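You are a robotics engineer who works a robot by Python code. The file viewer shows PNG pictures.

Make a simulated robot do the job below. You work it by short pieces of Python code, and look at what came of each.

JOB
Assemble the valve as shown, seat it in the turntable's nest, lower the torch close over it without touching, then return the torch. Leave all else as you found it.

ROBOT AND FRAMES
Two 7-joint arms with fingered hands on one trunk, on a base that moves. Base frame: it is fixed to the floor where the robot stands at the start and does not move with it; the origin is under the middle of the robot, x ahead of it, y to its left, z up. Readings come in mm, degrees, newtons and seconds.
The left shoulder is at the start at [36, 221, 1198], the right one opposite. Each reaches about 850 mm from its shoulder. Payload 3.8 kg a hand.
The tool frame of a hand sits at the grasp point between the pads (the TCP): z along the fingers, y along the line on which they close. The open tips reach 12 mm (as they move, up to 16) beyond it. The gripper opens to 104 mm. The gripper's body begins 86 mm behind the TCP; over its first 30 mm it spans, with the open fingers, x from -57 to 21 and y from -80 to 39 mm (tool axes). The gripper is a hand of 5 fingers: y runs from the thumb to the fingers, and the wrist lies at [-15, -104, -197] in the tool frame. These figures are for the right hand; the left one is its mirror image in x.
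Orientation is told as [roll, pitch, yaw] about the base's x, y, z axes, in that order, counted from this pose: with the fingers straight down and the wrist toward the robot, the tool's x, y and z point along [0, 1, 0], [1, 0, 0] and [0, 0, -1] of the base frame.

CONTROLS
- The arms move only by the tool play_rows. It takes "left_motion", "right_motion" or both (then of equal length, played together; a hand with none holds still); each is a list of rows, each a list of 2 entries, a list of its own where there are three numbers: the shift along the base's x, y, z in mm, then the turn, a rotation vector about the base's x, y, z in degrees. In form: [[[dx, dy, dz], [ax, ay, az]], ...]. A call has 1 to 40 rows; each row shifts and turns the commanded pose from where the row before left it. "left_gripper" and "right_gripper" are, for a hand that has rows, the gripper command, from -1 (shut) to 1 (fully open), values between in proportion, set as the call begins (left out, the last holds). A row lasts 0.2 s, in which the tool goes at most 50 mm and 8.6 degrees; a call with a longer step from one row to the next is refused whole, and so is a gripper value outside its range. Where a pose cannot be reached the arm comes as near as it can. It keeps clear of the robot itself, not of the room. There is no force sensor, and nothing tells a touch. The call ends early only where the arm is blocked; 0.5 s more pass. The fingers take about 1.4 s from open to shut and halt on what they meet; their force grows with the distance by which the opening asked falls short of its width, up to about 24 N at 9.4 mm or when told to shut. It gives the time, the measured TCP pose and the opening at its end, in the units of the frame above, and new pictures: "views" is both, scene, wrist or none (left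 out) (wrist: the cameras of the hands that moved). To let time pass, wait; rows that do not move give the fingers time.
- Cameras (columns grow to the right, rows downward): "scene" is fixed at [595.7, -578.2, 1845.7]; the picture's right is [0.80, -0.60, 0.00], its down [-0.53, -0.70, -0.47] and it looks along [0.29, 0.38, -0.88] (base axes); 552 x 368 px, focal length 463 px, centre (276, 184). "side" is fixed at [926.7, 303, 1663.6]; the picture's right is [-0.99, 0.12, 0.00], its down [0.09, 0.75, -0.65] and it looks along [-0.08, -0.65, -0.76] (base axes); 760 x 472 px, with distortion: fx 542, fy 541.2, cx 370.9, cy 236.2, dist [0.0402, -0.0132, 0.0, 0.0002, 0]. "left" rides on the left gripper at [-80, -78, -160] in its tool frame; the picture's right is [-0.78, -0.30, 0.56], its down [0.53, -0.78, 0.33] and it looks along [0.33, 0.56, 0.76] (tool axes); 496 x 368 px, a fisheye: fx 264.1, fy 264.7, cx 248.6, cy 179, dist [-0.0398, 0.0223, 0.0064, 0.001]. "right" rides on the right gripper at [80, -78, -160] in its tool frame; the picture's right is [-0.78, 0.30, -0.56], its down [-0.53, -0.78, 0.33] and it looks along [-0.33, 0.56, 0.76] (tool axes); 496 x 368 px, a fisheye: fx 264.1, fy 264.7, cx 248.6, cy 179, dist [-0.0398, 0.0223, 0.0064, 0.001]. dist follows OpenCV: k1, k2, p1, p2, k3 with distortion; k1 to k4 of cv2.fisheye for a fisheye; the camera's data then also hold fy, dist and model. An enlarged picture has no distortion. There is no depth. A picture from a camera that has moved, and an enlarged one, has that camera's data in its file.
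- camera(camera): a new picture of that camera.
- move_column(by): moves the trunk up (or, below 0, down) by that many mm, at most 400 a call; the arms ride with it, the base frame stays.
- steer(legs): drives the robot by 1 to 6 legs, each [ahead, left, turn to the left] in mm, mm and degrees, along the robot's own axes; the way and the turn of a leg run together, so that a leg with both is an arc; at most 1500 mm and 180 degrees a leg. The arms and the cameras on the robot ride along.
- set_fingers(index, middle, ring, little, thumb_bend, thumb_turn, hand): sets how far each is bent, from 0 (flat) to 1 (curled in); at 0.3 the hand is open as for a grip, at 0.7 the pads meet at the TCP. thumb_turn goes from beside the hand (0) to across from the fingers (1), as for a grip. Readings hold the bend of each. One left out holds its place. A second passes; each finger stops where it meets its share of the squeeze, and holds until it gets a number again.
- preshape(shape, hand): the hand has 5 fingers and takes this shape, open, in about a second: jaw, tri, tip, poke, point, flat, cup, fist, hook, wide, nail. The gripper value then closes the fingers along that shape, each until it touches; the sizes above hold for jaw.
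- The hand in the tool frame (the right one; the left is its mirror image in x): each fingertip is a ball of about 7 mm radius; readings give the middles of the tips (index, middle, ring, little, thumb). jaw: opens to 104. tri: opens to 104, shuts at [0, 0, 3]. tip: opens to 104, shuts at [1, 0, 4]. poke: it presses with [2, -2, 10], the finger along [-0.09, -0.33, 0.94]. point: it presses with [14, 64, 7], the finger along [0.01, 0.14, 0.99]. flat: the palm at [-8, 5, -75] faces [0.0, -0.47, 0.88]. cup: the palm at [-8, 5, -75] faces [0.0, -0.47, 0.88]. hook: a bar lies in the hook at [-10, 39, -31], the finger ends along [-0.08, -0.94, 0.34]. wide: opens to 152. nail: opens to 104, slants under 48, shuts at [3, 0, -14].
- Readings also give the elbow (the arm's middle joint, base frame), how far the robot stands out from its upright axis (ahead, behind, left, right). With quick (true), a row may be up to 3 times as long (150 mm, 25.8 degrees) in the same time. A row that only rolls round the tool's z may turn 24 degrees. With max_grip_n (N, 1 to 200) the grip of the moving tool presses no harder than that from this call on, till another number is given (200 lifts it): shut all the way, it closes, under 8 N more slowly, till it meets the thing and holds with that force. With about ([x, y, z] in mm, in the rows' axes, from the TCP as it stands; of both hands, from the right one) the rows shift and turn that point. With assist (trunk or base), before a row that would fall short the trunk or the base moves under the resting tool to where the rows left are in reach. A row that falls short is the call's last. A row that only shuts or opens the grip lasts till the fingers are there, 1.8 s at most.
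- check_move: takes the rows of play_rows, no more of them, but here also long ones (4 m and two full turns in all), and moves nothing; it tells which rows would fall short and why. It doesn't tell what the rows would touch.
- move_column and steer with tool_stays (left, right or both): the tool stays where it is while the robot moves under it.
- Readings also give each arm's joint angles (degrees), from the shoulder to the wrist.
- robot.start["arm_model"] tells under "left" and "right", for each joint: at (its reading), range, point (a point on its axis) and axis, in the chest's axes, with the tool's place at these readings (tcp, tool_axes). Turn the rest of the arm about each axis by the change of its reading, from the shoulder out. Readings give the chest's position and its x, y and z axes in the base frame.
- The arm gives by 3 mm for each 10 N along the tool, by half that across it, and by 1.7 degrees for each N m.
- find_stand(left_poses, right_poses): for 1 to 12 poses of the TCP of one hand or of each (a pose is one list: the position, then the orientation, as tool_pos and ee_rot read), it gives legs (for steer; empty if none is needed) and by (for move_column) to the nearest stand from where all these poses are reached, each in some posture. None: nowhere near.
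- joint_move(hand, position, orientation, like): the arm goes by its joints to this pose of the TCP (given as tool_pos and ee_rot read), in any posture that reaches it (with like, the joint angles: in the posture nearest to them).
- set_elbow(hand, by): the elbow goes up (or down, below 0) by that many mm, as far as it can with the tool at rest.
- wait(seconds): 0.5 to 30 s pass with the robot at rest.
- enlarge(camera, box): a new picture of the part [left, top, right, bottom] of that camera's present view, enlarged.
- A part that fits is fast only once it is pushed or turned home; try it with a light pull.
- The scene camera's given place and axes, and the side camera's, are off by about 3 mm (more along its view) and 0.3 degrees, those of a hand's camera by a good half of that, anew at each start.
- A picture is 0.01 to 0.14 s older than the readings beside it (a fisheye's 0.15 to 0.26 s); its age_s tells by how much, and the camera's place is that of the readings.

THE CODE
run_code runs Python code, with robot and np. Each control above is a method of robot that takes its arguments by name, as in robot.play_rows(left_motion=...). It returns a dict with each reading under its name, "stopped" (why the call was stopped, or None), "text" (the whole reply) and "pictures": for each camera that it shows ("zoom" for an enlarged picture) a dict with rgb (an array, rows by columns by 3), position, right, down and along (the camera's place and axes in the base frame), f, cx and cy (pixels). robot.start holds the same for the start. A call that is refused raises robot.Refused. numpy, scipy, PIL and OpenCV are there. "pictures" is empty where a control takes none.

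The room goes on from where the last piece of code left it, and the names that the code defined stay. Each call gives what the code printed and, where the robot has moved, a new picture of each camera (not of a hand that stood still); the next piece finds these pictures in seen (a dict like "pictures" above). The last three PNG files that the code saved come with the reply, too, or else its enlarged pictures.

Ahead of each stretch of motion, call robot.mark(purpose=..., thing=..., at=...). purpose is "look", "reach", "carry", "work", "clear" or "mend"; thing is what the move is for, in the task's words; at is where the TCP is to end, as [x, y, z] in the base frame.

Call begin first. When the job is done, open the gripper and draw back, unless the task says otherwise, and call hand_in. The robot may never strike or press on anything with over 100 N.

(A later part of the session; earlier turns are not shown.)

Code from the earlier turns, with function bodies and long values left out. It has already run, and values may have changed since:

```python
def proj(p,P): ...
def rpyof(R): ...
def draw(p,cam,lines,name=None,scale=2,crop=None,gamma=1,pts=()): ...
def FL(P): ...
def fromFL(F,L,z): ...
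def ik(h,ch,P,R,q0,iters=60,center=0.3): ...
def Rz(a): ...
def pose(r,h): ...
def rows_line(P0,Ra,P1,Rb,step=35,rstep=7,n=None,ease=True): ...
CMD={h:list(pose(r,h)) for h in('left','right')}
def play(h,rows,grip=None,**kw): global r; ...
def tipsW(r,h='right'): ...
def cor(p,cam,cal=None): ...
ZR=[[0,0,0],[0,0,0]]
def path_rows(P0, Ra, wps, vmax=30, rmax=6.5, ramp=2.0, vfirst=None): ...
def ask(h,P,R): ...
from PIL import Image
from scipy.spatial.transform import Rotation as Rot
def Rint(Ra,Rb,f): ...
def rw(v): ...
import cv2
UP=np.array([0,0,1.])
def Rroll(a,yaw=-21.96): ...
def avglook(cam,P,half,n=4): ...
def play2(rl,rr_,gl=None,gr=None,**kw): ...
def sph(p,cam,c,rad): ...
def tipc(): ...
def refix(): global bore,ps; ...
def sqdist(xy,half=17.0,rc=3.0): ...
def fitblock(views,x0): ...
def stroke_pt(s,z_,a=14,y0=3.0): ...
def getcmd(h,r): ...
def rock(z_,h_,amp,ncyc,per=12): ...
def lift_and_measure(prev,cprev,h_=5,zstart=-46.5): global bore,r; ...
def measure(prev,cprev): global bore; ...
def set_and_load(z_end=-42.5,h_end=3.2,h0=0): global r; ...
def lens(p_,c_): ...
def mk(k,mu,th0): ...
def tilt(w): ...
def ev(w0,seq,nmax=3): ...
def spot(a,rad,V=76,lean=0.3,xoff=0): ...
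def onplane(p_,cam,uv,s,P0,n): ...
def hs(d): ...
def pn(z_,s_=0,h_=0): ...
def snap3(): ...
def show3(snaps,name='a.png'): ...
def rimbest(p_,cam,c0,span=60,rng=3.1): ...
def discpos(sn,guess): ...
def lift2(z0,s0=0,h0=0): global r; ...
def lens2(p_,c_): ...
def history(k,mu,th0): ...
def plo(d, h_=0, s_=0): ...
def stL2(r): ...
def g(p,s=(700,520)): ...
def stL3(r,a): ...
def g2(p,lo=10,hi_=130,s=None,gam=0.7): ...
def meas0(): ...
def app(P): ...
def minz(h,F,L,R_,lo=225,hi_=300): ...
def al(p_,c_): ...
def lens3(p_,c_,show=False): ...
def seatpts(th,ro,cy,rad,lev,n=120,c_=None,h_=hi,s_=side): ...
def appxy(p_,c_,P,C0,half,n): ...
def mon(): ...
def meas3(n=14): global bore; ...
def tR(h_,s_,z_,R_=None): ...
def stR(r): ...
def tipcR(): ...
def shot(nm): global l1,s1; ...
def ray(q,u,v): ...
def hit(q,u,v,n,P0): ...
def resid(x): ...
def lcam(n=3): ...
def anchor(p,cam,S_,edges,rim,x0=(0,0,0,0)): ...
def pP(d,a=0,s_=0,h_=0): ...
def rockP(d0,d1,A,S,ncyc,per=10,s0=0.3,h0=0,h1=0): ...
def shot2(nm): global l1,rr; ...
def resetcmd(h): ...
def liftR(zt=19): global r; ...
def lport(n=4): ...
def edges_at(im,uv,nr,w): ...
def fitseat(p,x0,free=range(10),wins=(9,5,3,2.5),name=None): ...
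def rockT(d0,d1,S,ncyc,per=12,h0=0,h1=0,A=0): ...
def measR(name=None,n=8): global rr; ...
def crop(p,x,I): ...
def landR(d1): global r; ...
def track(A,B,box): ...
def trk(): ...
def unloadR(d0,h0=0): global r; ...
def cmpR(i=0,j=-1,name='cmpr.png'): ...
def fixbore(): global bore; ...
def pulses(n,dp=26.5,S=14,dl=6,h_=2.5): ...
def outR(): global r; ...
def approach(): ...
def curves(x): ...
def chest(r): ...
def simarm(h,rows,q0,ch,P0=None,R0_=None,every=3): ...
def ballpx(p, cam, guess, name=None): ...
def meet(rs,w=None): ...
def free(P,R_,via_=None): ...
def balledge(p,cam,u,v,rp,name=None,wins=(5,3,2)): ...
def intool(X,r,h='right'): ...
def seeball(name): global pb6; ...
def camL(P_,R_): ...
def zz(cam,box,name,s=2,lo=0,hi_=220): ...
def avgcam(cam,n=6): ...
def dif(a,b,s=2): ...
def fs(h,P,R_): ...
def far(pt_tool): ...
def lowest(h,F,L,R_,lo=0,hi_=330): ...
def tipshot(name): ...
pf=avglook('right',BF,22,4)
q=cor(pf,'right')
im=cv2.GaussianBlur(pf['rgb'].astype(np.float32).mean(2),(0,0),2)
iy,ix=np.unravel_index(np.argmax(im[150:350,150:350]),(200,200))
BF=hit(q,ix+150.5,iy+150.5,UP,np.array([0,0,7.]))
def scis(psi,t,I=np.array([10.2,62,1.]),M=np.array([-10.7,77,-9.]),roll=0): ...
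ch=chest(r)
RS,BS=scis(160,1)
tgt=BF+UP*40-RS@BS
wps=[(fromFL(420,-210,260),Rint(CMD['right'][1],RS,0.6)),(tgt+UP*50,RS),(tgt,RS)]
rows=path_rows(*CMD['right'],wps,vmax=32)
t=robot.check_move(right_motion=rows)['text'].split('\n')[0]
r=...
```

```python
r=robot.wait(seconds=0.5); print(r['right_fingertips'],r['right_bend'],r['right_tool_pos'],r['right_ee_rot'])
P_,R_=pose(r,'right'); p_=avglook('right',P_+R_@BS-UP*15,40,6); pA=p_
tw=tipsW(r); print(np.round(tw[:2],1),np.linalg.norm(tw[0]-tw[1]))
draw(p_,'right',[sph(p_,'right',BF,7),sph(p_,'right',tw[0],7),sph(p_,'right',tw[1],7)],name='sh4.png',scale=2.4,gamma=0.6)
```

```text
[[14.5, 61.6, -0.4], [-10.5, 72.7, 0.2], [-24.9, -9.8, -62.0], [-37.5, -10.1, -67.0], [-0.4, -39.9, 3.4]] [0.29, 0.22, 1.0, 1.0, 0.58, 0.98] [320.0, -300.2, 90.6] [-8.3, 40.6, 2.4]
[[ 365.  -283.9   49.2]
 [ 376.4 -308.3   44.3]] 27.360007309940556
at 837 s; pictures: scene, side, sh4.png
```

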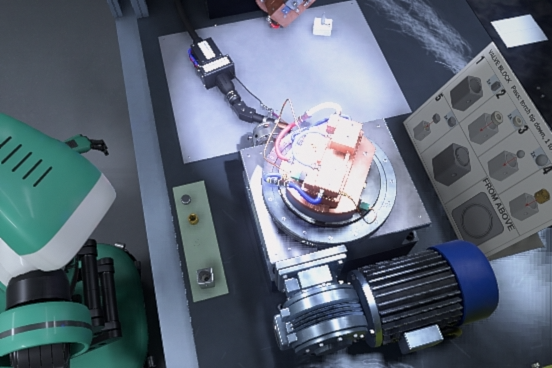

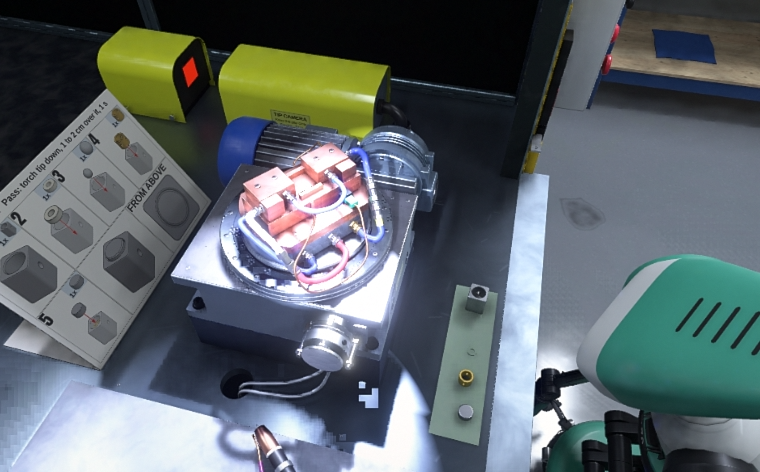

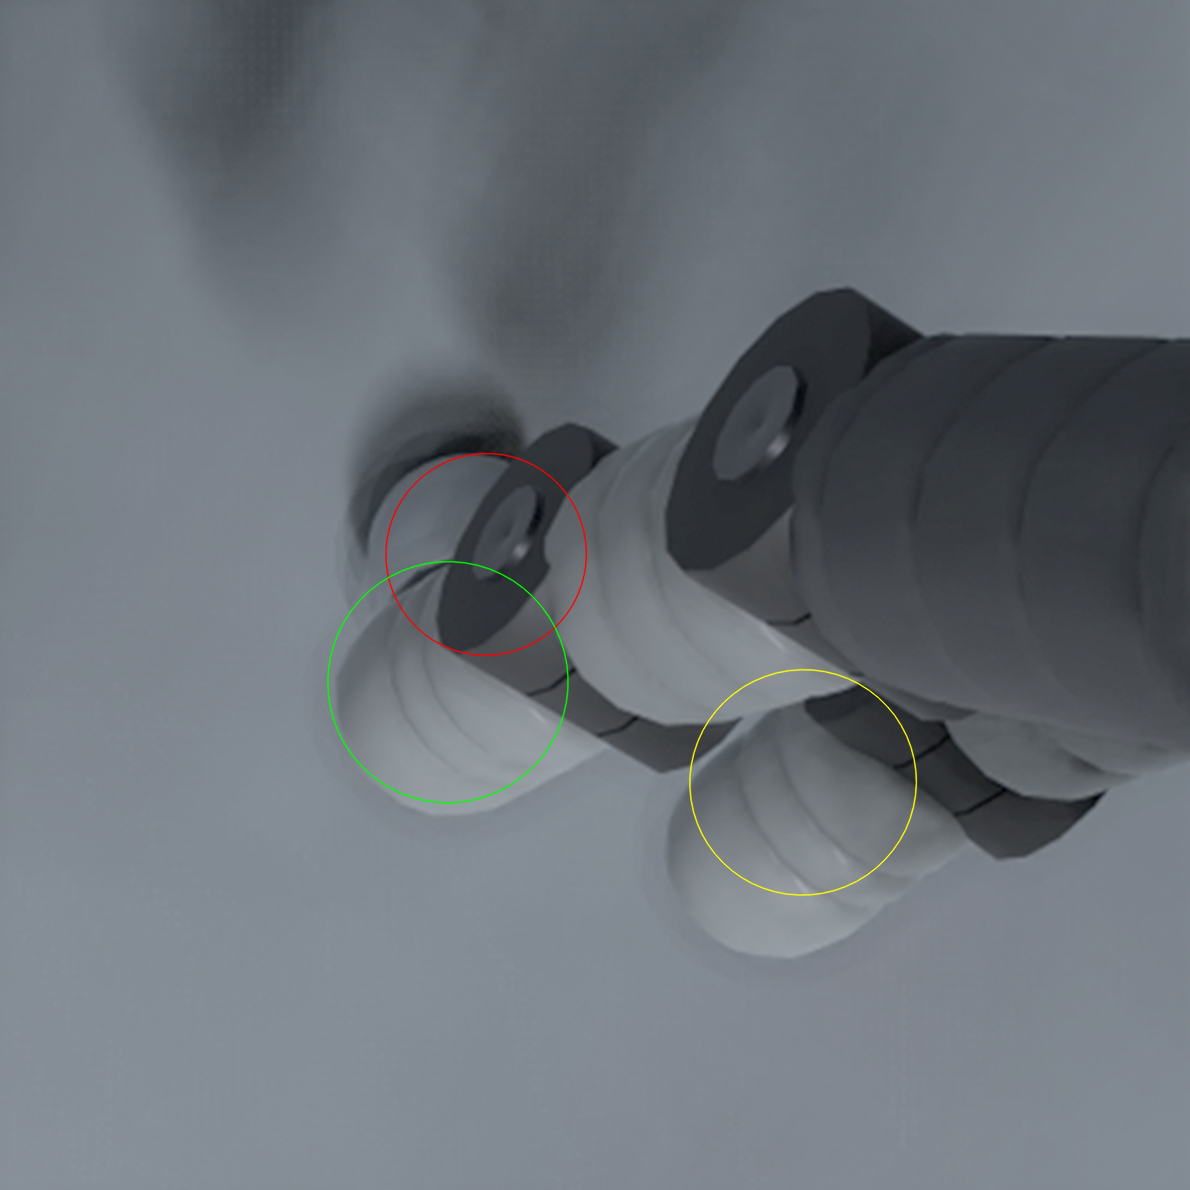

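```python
r=robot.wait(seconds=1.0); print(r['right_fingertips'],r['right_bend'],r['right_tool_pos'],r['right_ee_rot'])
P_,R_=pose(r,'right'); p_=avglook('right',P_+R_@BS-UP*15,40,6); pA=p_
tw=tipsW(r); print(np.round(tw[:2],1),np.linalg.norm(tw[0]-tw[1]))
draw(p_,'right',[sph(p_,'right',BF,7),sph(p_,'right',tw[0],7),sph(p_,'right',tw[1],7)],name='sh5.png',scale=2.4,gamma=0.6)
```

```text
[[14.5, 61.6, -0.4], [-11.4, 78.5, -0.3], [-24.9, -9.8, -62.0], [-37.5, -10.1, -67.0], [-0.4, -39.9, 3.4]] [0.29, 0.19, 1.0, 1.0, 0.58, 0.98] [320.1, -300.1, 90.6] [-8.3, 40.6, 2.4]
[[ 365.1 -283.8   49.2]
 [ 381.4 -308.8   41. ]] 30.926202482684488
at 838 s; pictures: scene, side, sh5.png
```

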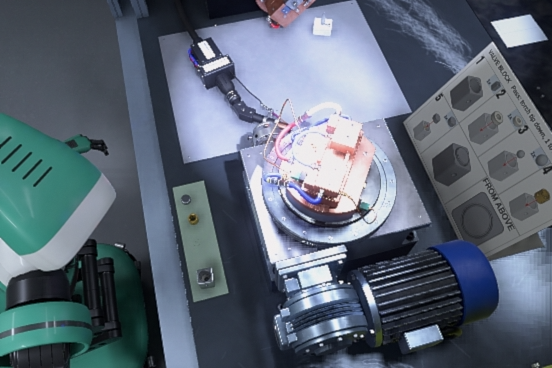

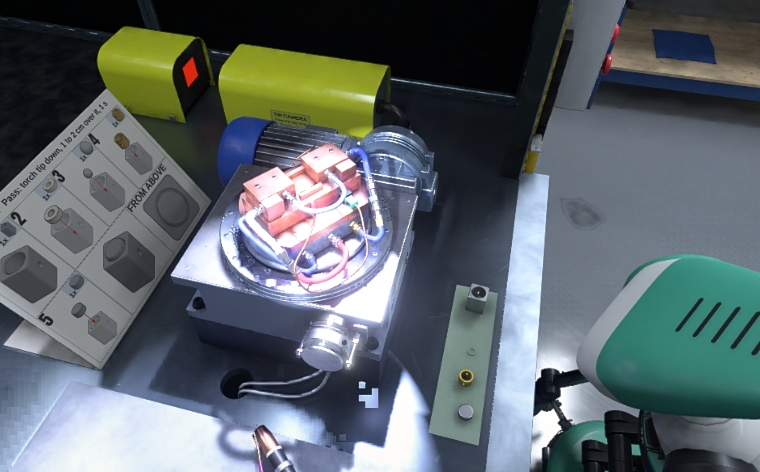

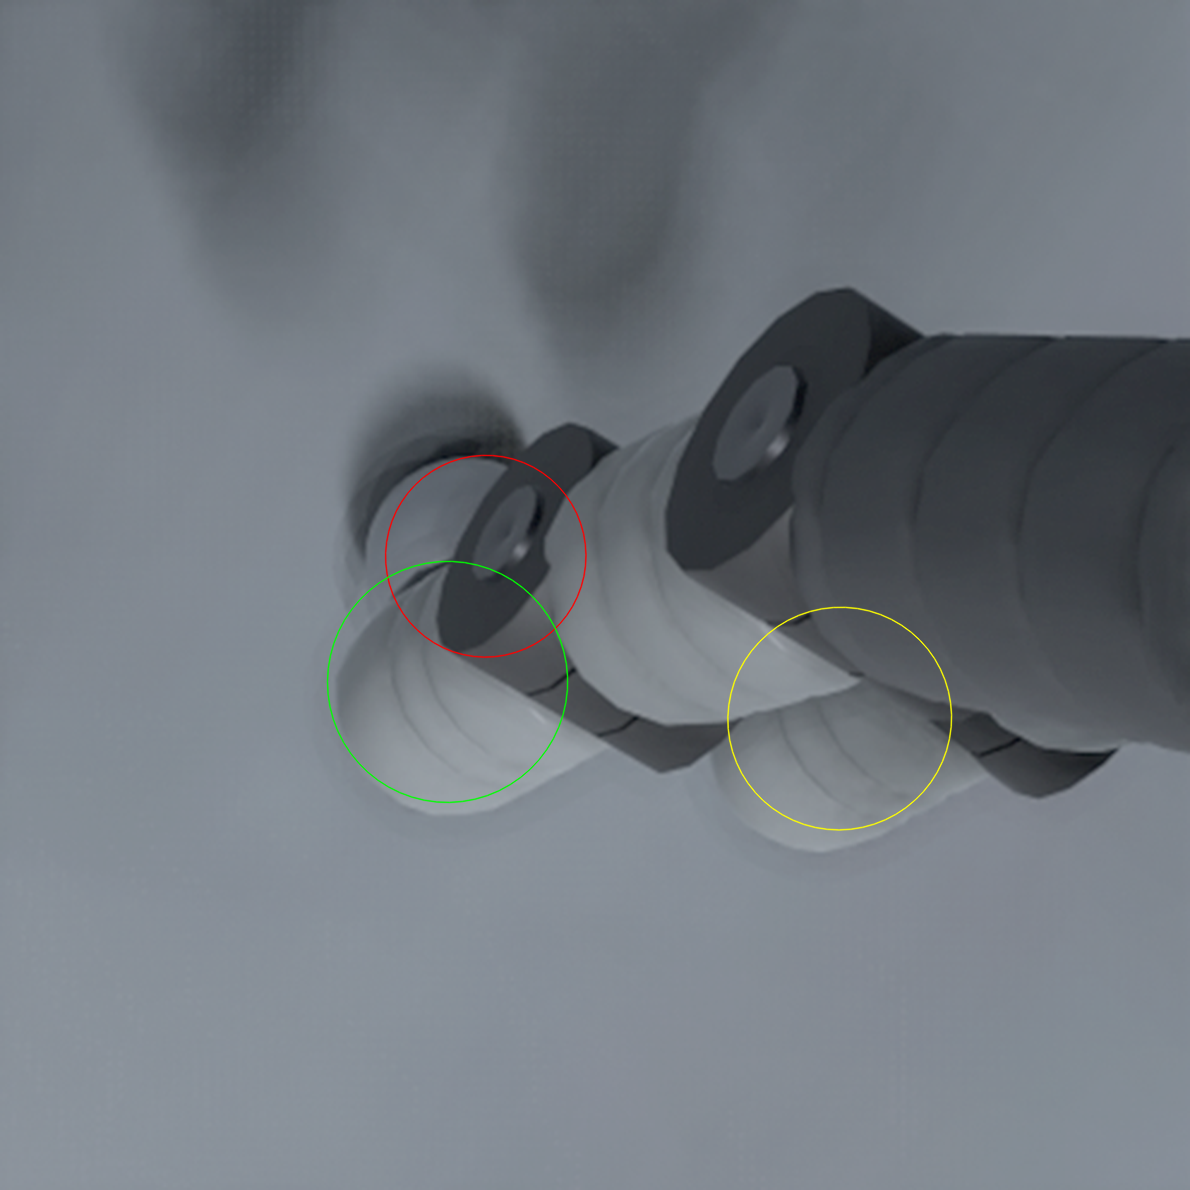

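```python
o,d,rp,D=balledge(pA,'right',195,232,41.5,'sh5e.png',wins=(3,2,1.5))
Bz=o+d*(7-o[2])/d[2]; print('ball on floor (read frame)',Bz,FL(Bz),'size says z',(o+d*D)[2])
BFc=CMD['right'][0]+CMD['right'][1]@intool(Bz,r); print('cmd frame',BFc)
cands=[]
for (F,L,z,a,yaw) in((500,430,330,-35,-70),(510,400,330,-30,-80),(500,450,330,-40,-60)):
    R_=Rroll(a,yaw); P_=fromFL(F,L,z); c=camL(P_,R_)
    print((F,L,z,a,yaw),'cam',np.round(FL(c['position'])),'px',np.round(proj(c,BF)[0]),'wrist',np.round(FL(P_+R_@[15,-104,-197])),'|',ask('left',P_,R_)[:110])
I0=np.array([14.2,61.2,-0.4]); M0=np.array([-10.5,79.3,-1.0]); Ic=np.array([10.4,61.9,0.5])
for psi in(135,150,165):
    for t in(-4,0,4):
        R_,B=scis(psi,t,Ic,M0); P_=BF-R_@B
        e=[round(ik('right',ch,P_-UP*dz,R_,r['right_joint angles'],iters=120)[1],1) for dz in(0,2,4,6)]
        print(psi,t,np.round(rpyof(R_)),e,ask('right',P_,R_)[:60])
```

```text
ball on floor (read frame) [ 374.96 -296.52    7.  ] [ 458.64 -134.79    7.  ] size says z -3.111851980471414
cmd frame [ 375.51 -296.75    5.6 ]
(500, 430, 330, -35, -70) cam [467. 506. 507.] px [342. 118.] wrist [524. 591. 483.] | every row is in reach
(510, 400, 330, -30, -80) cam [478. 472. 509.] px [323. 106.] wrist [550. 547. 493.] | every row is in reach
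(500, 450, 330, -40, -60) cam [464. 531. 504.] px [361. 139.] wrist [503. 623. 471.] | every row is in reach
135 -4 [-19.  26. -22.] [np.float64(0.0), np.float64(0.2), np.float64(2.2), np.float64(4.4)] right hand would fall short: row 1 (row 1: the arm would mee
135 0 [-22.  28. -23.] [np.float64(0.0), np.float64(0.0), np.float64(1.5), np.float64(3.4)] right hand would fall short: row 1 (row 1: the arm would mee
135 4 [-26.  31. -25.] [np.float64(0.0), np.float64(0.5), np.float64(2.4), np.float64(4.3)] right hand would fall short: row 1 (row 1: the arm would mee
150 -4 [-19.  26.  -7.] [np.float64(0.0), np.float64(1.7), np.float64(3.8), np.float64(5.9)] every row is in reach
150 0 [-22.  28.  -8.] [np.float64(0.0), np.float64(0.0), np.float64(2.0), np.float64(3.9)] right hand would fall short: row 1 (row 1: the arm is stretc
150 4 [-26.  31. -10.] [np.float64(0.0), np.float64(0.0), np.float64(1.9), np.float64(3.8)] right hand would fall short: row 1 (row 1: the arm would mee
165 -4 [-19.  26.   8.] [np.float64(2.6), np.float64(4.6), np.float64(7.7), np.float64(15.4)] every row is in reach
165 0 [-22.  28.   7.] [np.float64(0.0), np.float64(1.8), np.float64(3.9), np.float64(6.1)] every row is in reach
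165 4 [-26.  31.   5.] [np.float64(0.0), np.float64(0.8), np.float64(2.8), np.float64(5.1)] right hand would fall short: row 1 (row 1: the arm is stretc
at 838 s; pictures: scene, side, sh5e.png
```

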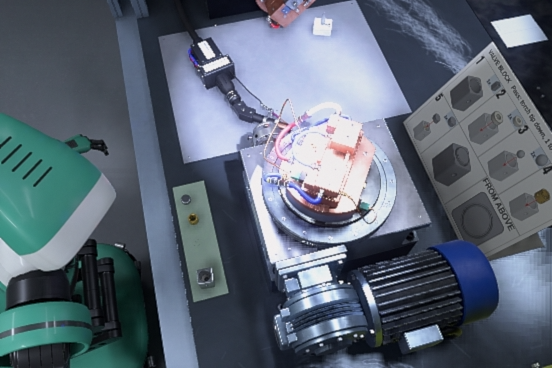

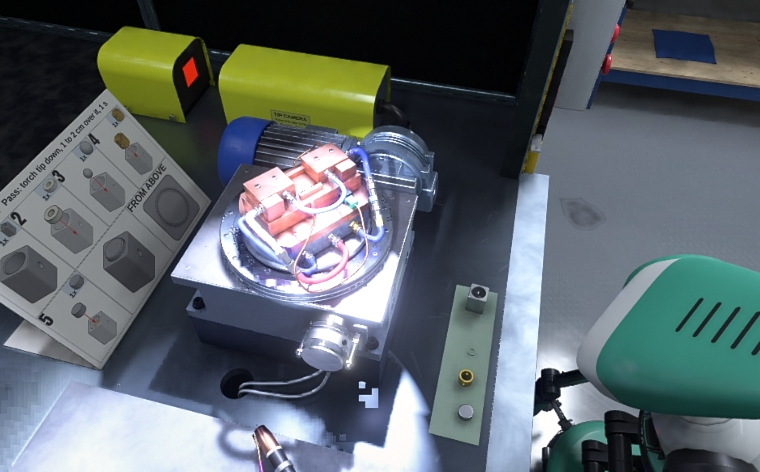

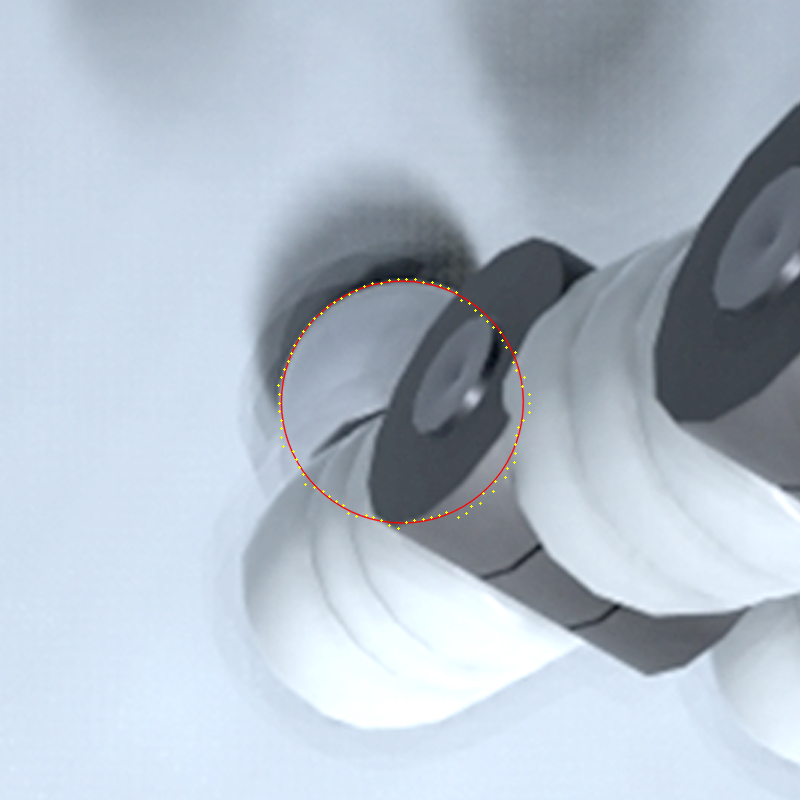

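```python
r=robot.preshape(shape='wide',hand='right')
r=robot.set_fingers(hand='right',index=0.29,thumb_bend=0.35); r=robot.wait(seconds=1.0); print(r['right_fingertips'],r['right_bend'])
Ie=np.array([6.2,60.5,2.5]); Me=np.array([-10.7,79,-8.])
for psi in(105,120,135,150,165):
    for t in(-4,0,4):
        R_,B=scis(psi,t,Ie,Me); P_=BFc+UP*1.4-R_@B
        e=[round(float(ik('right',ch,P_-UP*dz,R_,r['right_joint angles'],iters=120)[1]),1) for dz in(0,3,6,9)]
        print(psi,t,np.round(rpyof(R_)),e,ask('right',P_,R_)[:70])
```

```text
[[5.6, 60.2, 1.9], [-11.1, 82.9, -12.6], [-27.3, 84.4, -17.1], [-46.3, 78.4, -38.1], [-13.9, -51.1, 0.6]] [0.28, 0.16, 0.13, 0.0, 0.33, 1.0]
105 -4 [ -5.  33. -61.] [0.0, 0.0, 0.0, 2.5] every row is in reach
105 0 [ -9.  35. -64.] [0.0, 0.0, 0.7, 3.8] every row is in reach
105 4 [-14.  38. -66.] [0.0, 0.8, 3.9, 7.2] every row is in reach
120 -4 [ -5.  33. -46.] [0.0, 0.0, 0.0, 2.5] every row is in reach
120 0 [ -9.  35. -49.] [0.0, 0.0, 0.0, 2.9] every row is in reach
120 4 [-14.  38. -51.] [0.0, 0.0, 1.8, 4.8] every row is in reach
135 -4 [ -5.  33. -31.] [0.0, 0.0, 0.2, 3.1] every row is in reach
135 0 [ -9.  35. -34.] [0.0, 0.0, 0.0, 2.5] every row is in reach
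135 4 [-14.  38. -36.] [0.0, 0.0, 0.6, 3.5] every row is in reach
150 -4 [ -5.  33. -16.] [0.0, 0.0, 1.4, 4.3] every row is in reach
150 0 [ -9.  35. -19.] [0.0, 0.0, 0.0, 2.8] every row is in reach
150 4 [-14.  38. -21.] [0.0, 0.0, 0.0, 2.6] every row is in reach
165 -4 [-5. 33. -1.] [0.0, 0.2, 3.1, 5.9] every row is in reach
165 0 [-9. 35. -4.] [0.0, 0.0, 0.4, 3.3] every row is in reach
165 4 [-14.  38.  -6.] [0.0, 0.0, 0.0, 2.3] every row is in reach
at 841 s; pictures: scene, right, side
```

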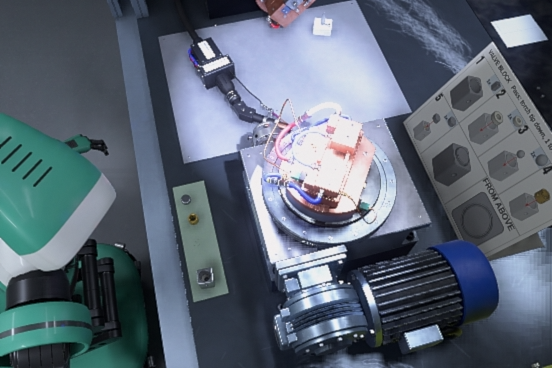

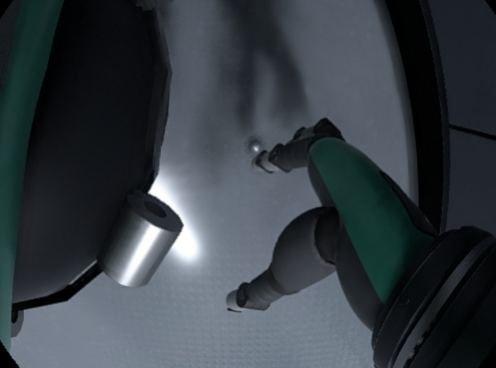

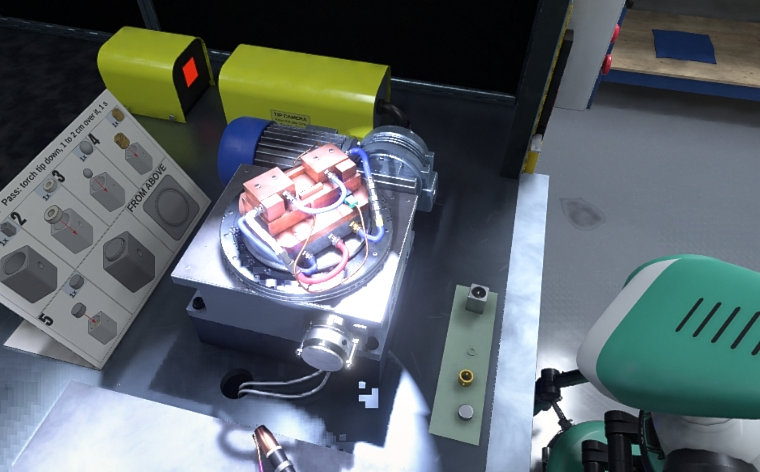

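```python
P_,R_=pose(r,'right'); pA=avglook('right',Bz,30,8); q=cor(pA,'right'); u,v=proj(q,Bz)[0]
o,d,rp,D=balledge(pA,'right',u-0.5,v-0.5,7*q['f']/np.linalg.norm(Bz-q['position']),'sh6.png',wins=(6,4,3,2))
Bz=o+d*(7-o[2])/d[2]; print('ball on floor (read frame)',Bz,'size says z',(o+d*D)[2],r['right_tool_pos'],r['right_ee_rot'])
BFc=Bz.copy()
RS,BS=scis(150,1,Ie,Me)
tgt=BFc+UP*18-RS@BS
RLv=Rroll(-35,-70)
rl=path_rows(*CMD['left'],[(fromFL(470,560,400),Rint(CMD['left'][1],RLv,0.5)),(fromFL(505,420,330),RLv)],vmax=34,rmax=7)
rr_=rows_line(*CMD['right'],tgt,RS,n=8)
n=max(len(rl),len(rr_)); t=robot.check_move(left_motion=rl+[ZR]*(n-len(rl)),right_motion=rr_+[ZR]*(n-len(rr_)))['text'].split('\n')[0]; print(t,n)
if 'every row' in t:
    robot.mark(purpose='mend',thing='fallen steel ball',at=[float(v) for v in tgt])
    r=play2(rl,rr_,max_grip_n=5)
    print(r['right_fingertips'])
    pl=avglook('left',BFc+UP*12,16,8); tw=tipsW(r)
    draw(pl,'left',[sph(pl,'left',BFc,7),sph(pl,'left',tw[0],7),sph(pl,'left',tw[1],7)],name='l4.png',scale=2,gamma=0.6)
    pB=avglook('right',BFc+UP*8,32,6); draw(pB,'right',[sph(pB,'right',BFc,7),sph(pB,'right',tw[0],7),sph(pB,'right',tw[1],7)],name='sh7.png',scale=2,gamma=0.6)
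```

```text
ball on floor (read frame) [ 374.85 -296.92    7.  ] size says z 7.767889267338575 [320.0, -300.1, 90.6] [-8.3, 40.6, 2.4]
every row is in reach 14
left cmd [625.4 200.7 330. ] [-35.   0. -70.] read [627.7, 197.5, 329.5] [-34.9, 0.0, -70.0] gap 64.3
right cmd [ 320.4 -276.1   63.4] [-10.5  35.9 -19.2] read [320.0, -276.0, 62.9] [-10.6, 36.0, -19.0] gap 104.7
t 844.6 stopped None
[[5.6, 60.2, 1.9], [-11.1, 82.9, -12.6], [-27.3, 84.4, -17.1], [-46.3, 78.4, -38.1], [-14.8, -57.8, 0.1]]
at 845 s; pictures: scene, right, left, side, sh6.png, l4.png, sh7.png
```

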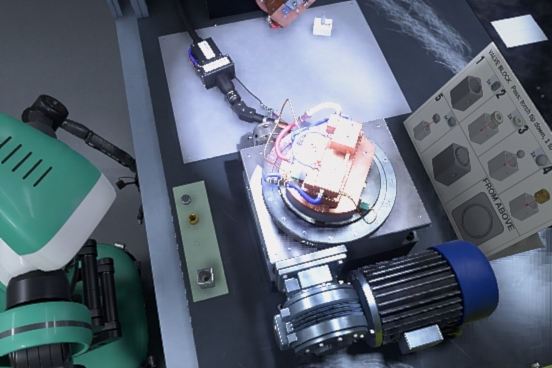

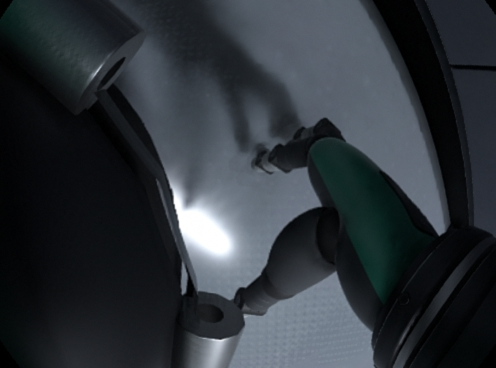

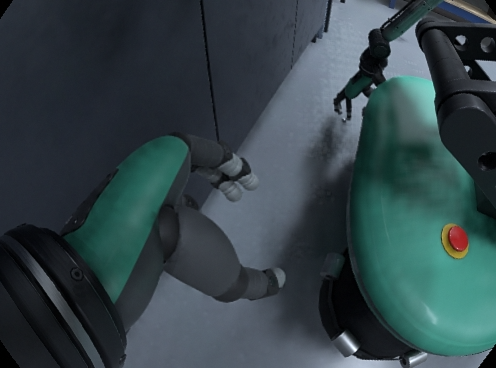

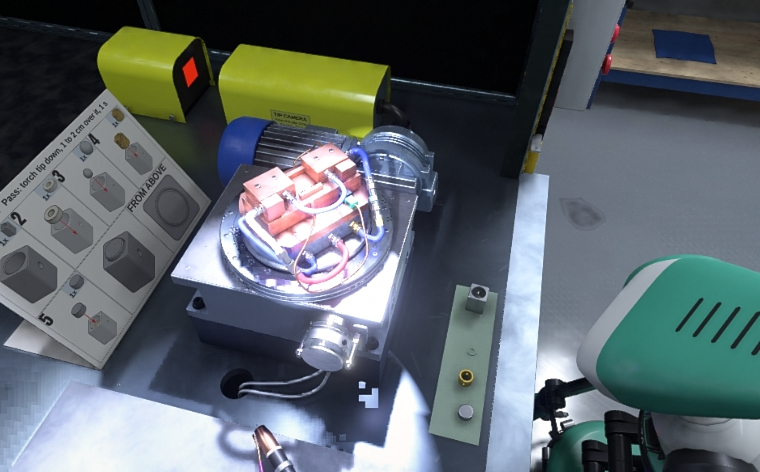

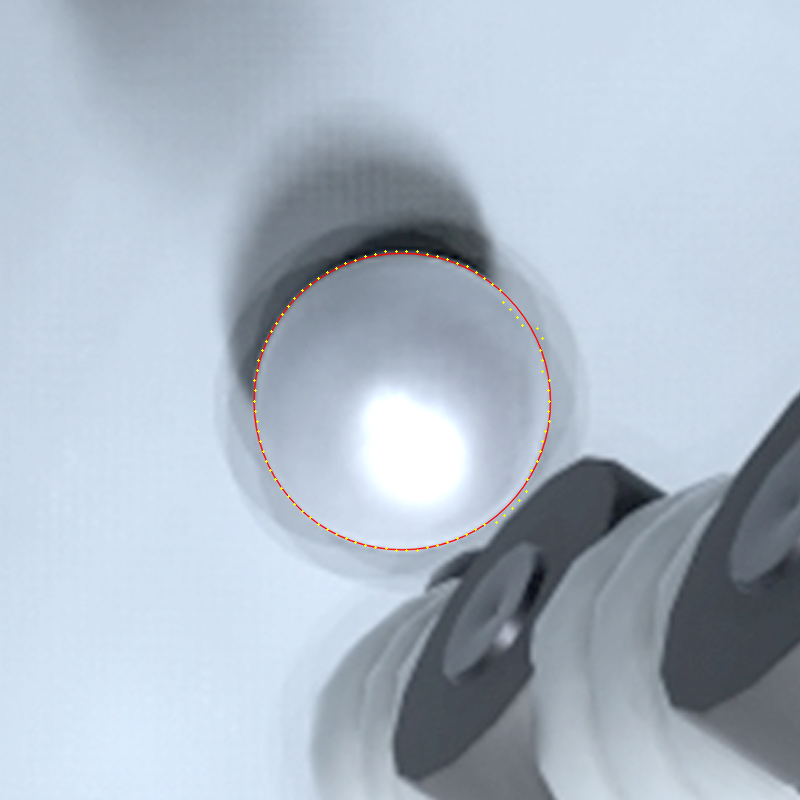

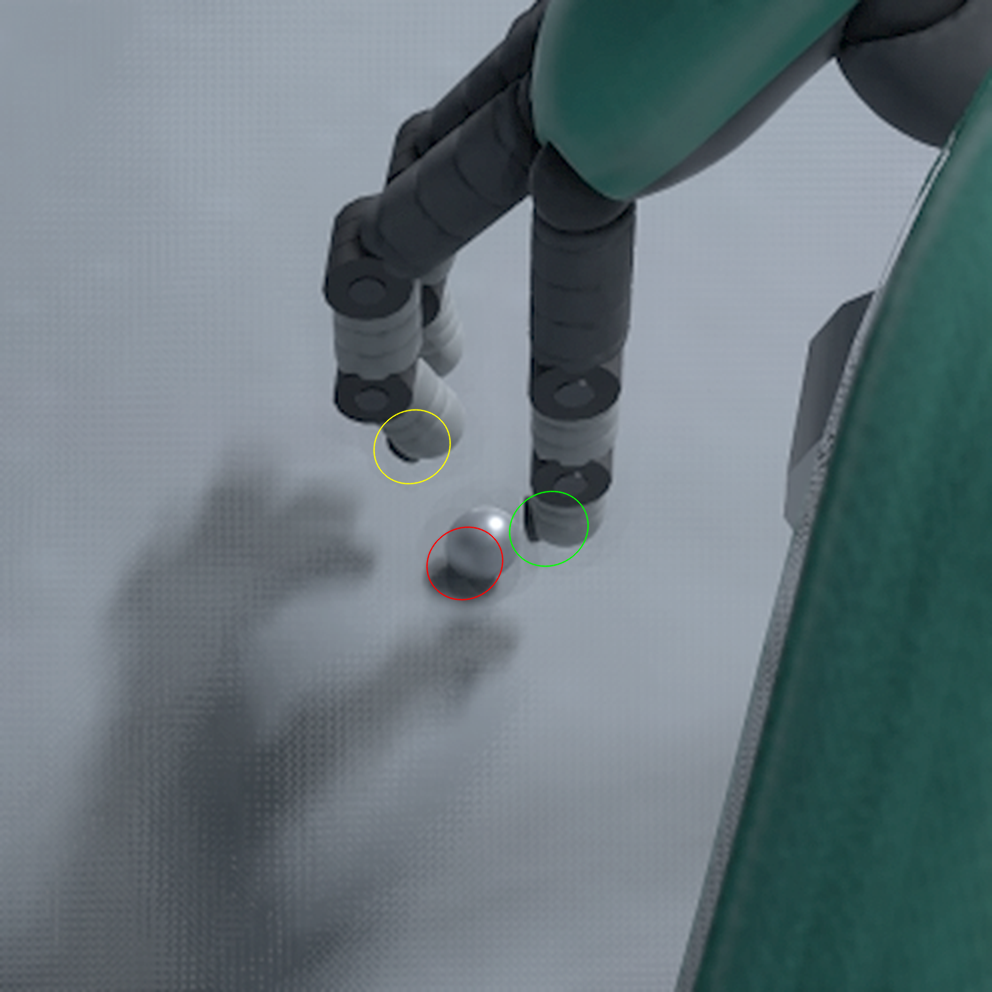

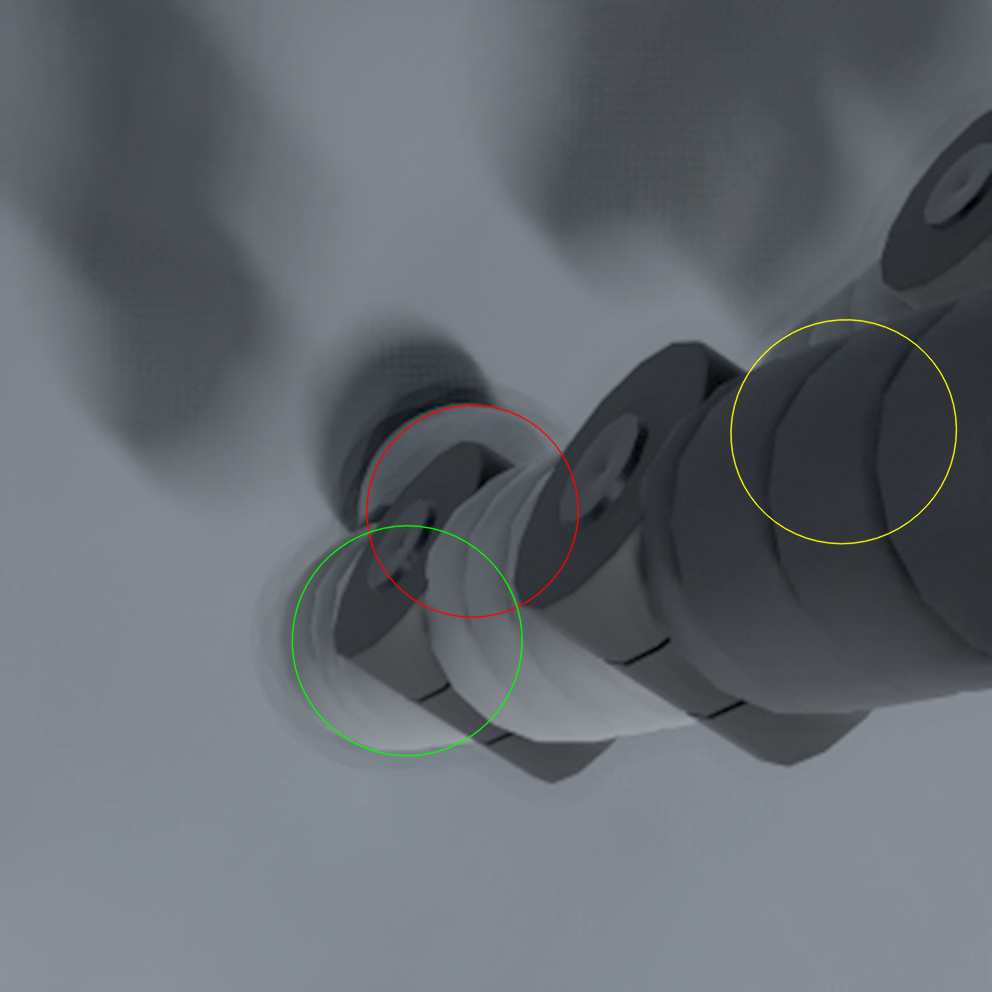

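```python
dS=RS@(Ie-Me); dS/=np.linalg.norm(dS); print(dS)
GS=BFc+dS*1.6-RS@BS
tgt=GS+UP*1.0
rows=[rw((tgt-CMD['right'][0])*f) for f in(0.3,0.3,0.22,0.12,0.06)]
t=robot.check_move(right_motion=rows)['text'].split('\n')[0]; print(t)
def lshot(name,half=9,n=8,c=None):
    global pl
    pl=avglook('left',(BFc+UP*8 if c is None else c),half,n); Image.fromarray(g2(pl,10,130,2)).save(name)
if 'every row' in t:
    r=play('right',rows); print(np.round(tipsW(r)[:3],1))
    lshot('l5.png')
    pB=avglook('right',BFc+UP*3,32,6); tw=tipsW(r); draw(pB,'right',[sph(pB,'right',BFc,7),sph(pB,'right',tw[0],7),sph(pB,'right',tw[1],7)],name='sh8.png',scale=2,gamma=0.6)
```

```text
[-0.62  0.79 -0.  ]
every row is in reach
t 846.1 stop None | cmd [ 319.37 -274.87   46.41] [-10.51  35.93 -19.2 ] | read [ 319.3 -274.5   45.3] [-10.7, 35.9, -19.0] gap 103.2
 tips [[5.6, 60.2, 1.9], [-11.1, 82.9, -12.6], [-27.3, 84.4, -17.1], [-46.3, 78.4, -38.1], [-13.6, -56.9, -0.7]] q [20.1, 8.1, -3.7, 32.8, -3.7, -20.4, 0.0]
[[ 365.5 -285.     7.6]
 [ 388.  -307.2    8.4]
 [ 388.4 -323.3   13.5]]
at 846 s; pictures: scene, right, side, l5.png, sh8.png
```

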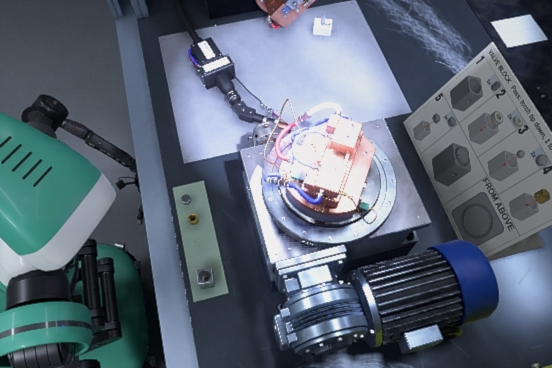

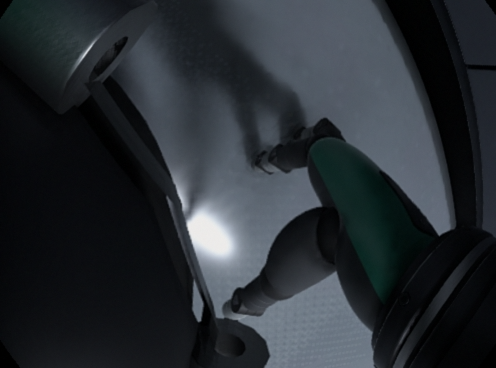

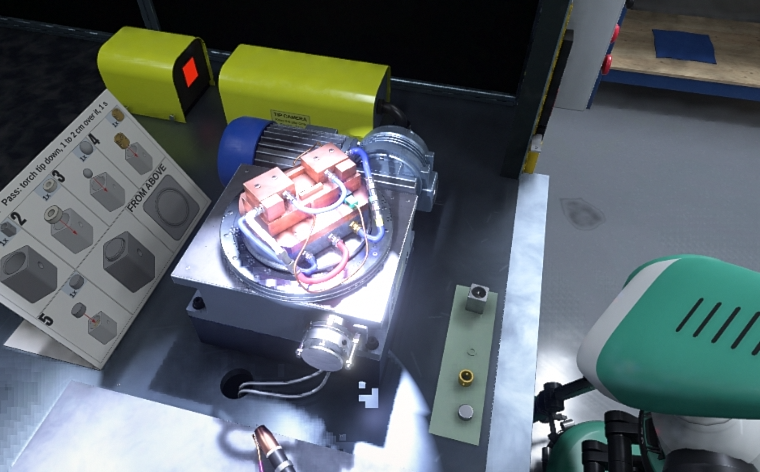

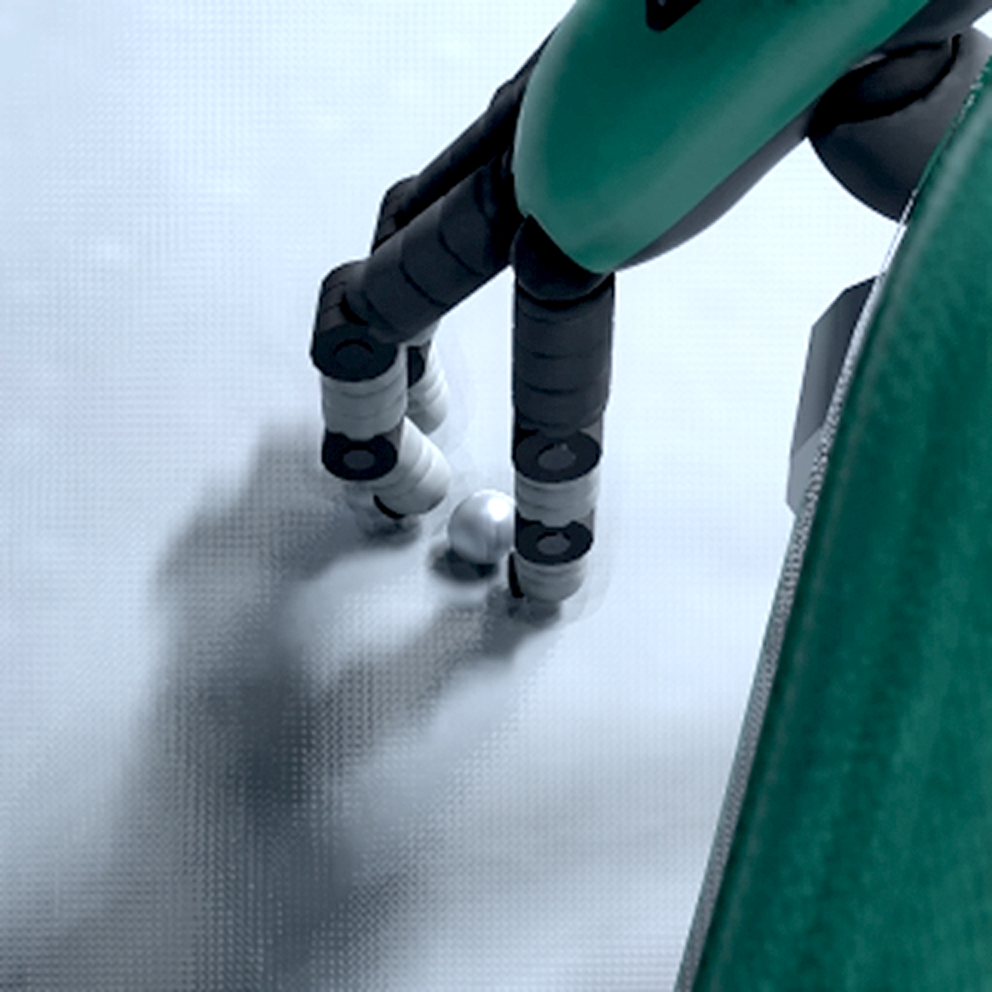

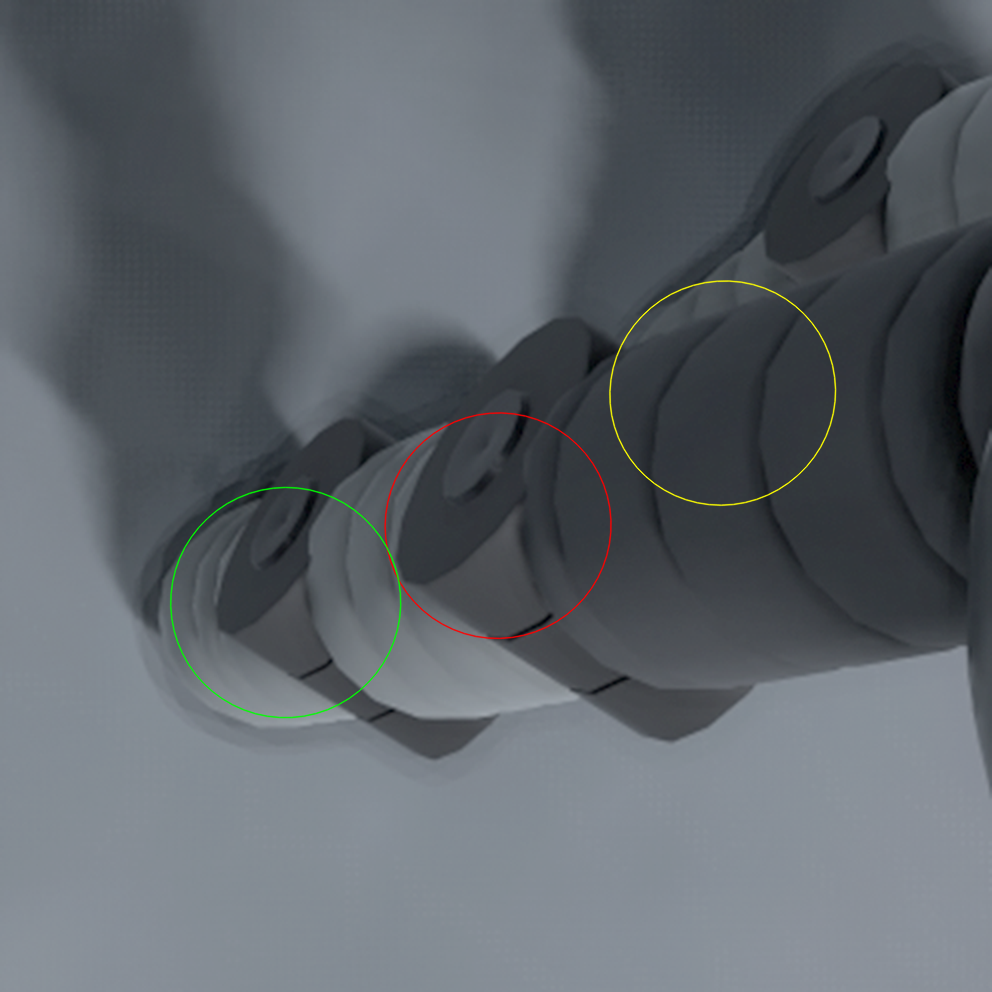

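```python
r=play('right',[rw([0,0,-0.5])])
r=robot.set_fingers(hand='right',middle=0.28); print(r['right_fingertips'][:2],r['right_bend'],r['right_tool_pos'])
r=robot.wait(seconds=1.0); print(r['right_fingertips'][:2],r['right_bend'],r['right_tool_pos'],np.linalg.norm(np.subtract(*r['right_fingertips'][:2])))
lshot('l6.png')
```

```text
t 846.8 stop None | cmd [ 319.37 -274.87   45.91] [-10.51  35.93 -19.2 ] | read [ 318.8 -274.2   45.3] [-10.7, 35.7, -19.1] gap 104.0
 tips [[5.6, 60.2, 1.9], [-11.1, 82.9, -12.6], [-27.3, 84.4, -17.1], [-46.3, 78.4, -38.1], [-13.6, -56.9, -0.7]] q [20.0, 8.1, -3.6, 33.0, -3.9, -20.3, 0.1]
[[5.6, 60.2, 1.9], [-11.0, 82.8, -12.2]] [0.29, 0.16, 0.13, 0.0, 0.34, 1.0] [319.5, -273.9, 44.9]
[[5.6, 60.2, 1.9], [-11.0, 82.8, -12.2]] [0.29, 0.16, 0.13, 0.0, 0.34, 1.0] [319.4, -274.1, 44.9] 31.386780656830666
at 849 s; pictures: scene, side, l6.png
```

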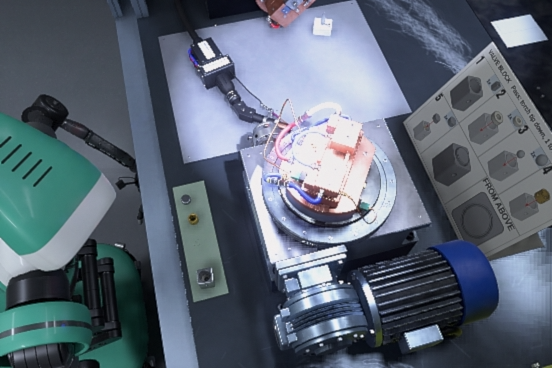

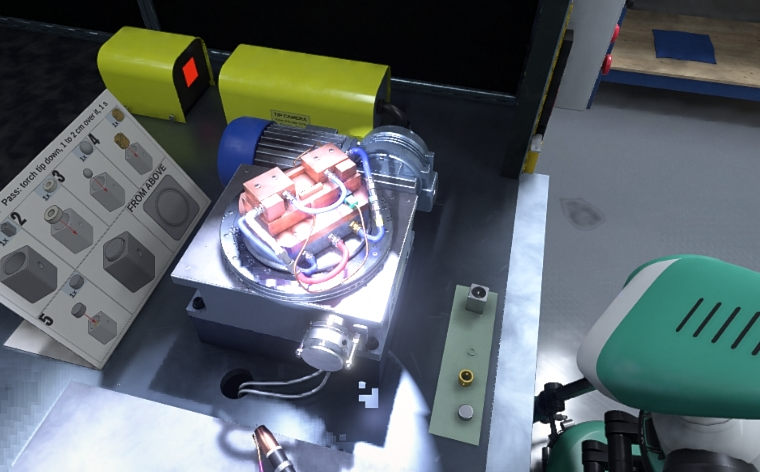

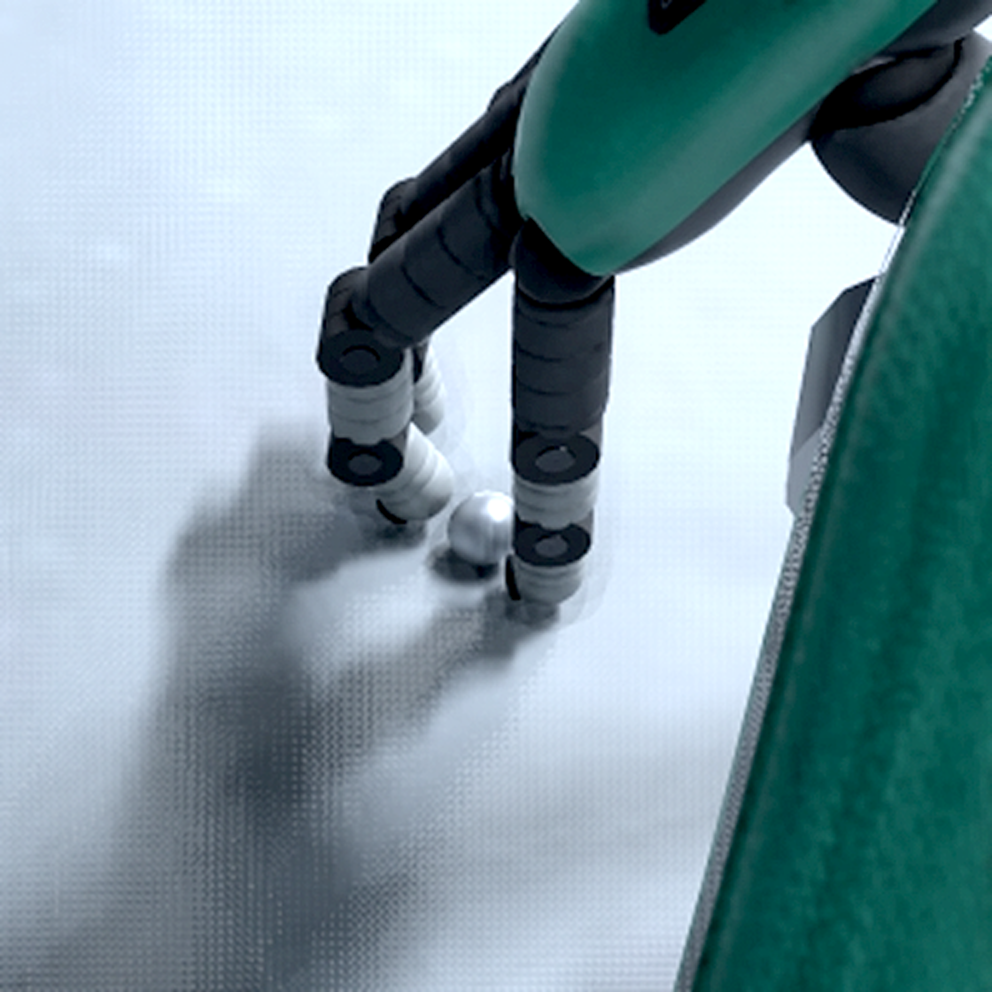

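```python
def about(h,pt_tool,axis,deg,shift=np.zeros(3)):
    P_,R_=CMD[h]; c=P_+R_@pt_tool; R2=Rot.from_rotvec(np.radians(deg)*np.array(axis)).as_matrix()@R_
    return (c+shift-R2@pt_tool,R2)
cS=np.cross(UP,dS)
P2,R2=about('right',Ie,cS,3.0,UP*0.3); print((P2+R2@Me)-(CMD['right'][0]+CMD['right'][1]@Me))
rows=rows_line(*CMD['right'],P2,R2,n=3)
t=robot.check_move(right_motion=rows)['text'].split('\n')[0]; print(t,round(float(ik('right',ch,P2,R2,r['right_joint angles'],iters=120)[1]),1))
if 'every row' in t and ((P2+R2@Me)-(CMD['right'][0]+CMD['right'][1]@Me))[2]>0:
    r=play('right',rows); r=robot.wait(seconds=1.0); print(r['right_fingertips'][:2],r['right_bend'],r['right_tool_pos'],np.linalg.norm(np.subtract(*r['right_fingertips'][:2])))
    lshot('l7.png')
```

```text
[-0.02  0.03  1.72]
every row is in reach 0.0
t 850.2 stop None | cmd [ 318.16 -273.32   44.25] [-12.45  33.39 -20.31] | read [ 318.1 -273.1   43.4] [-12.3, 33.2, -20.2] gap 104.7
 tips [[5.8, 61.2, 1.4], [-11.0, 82.1, -10.7], [-27.3, 84.4, -17.1], [-46.3, 78.4, -38.1], [-15.3, -57.1, 0.3]] q [18.5, 6.8, -1.3, 33.6, -11.7, -17.4, 5.7]
[[5.8, 61.2, 1.4], [-11.0, 82.1, -10.7]] [0.28, 0.17, 0.13, 0.0, 0.34, 1.0] [318.2, -273.2, 43.4] 29.41870153490802
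at 851 s; pictures: scene, side, l7.png
```

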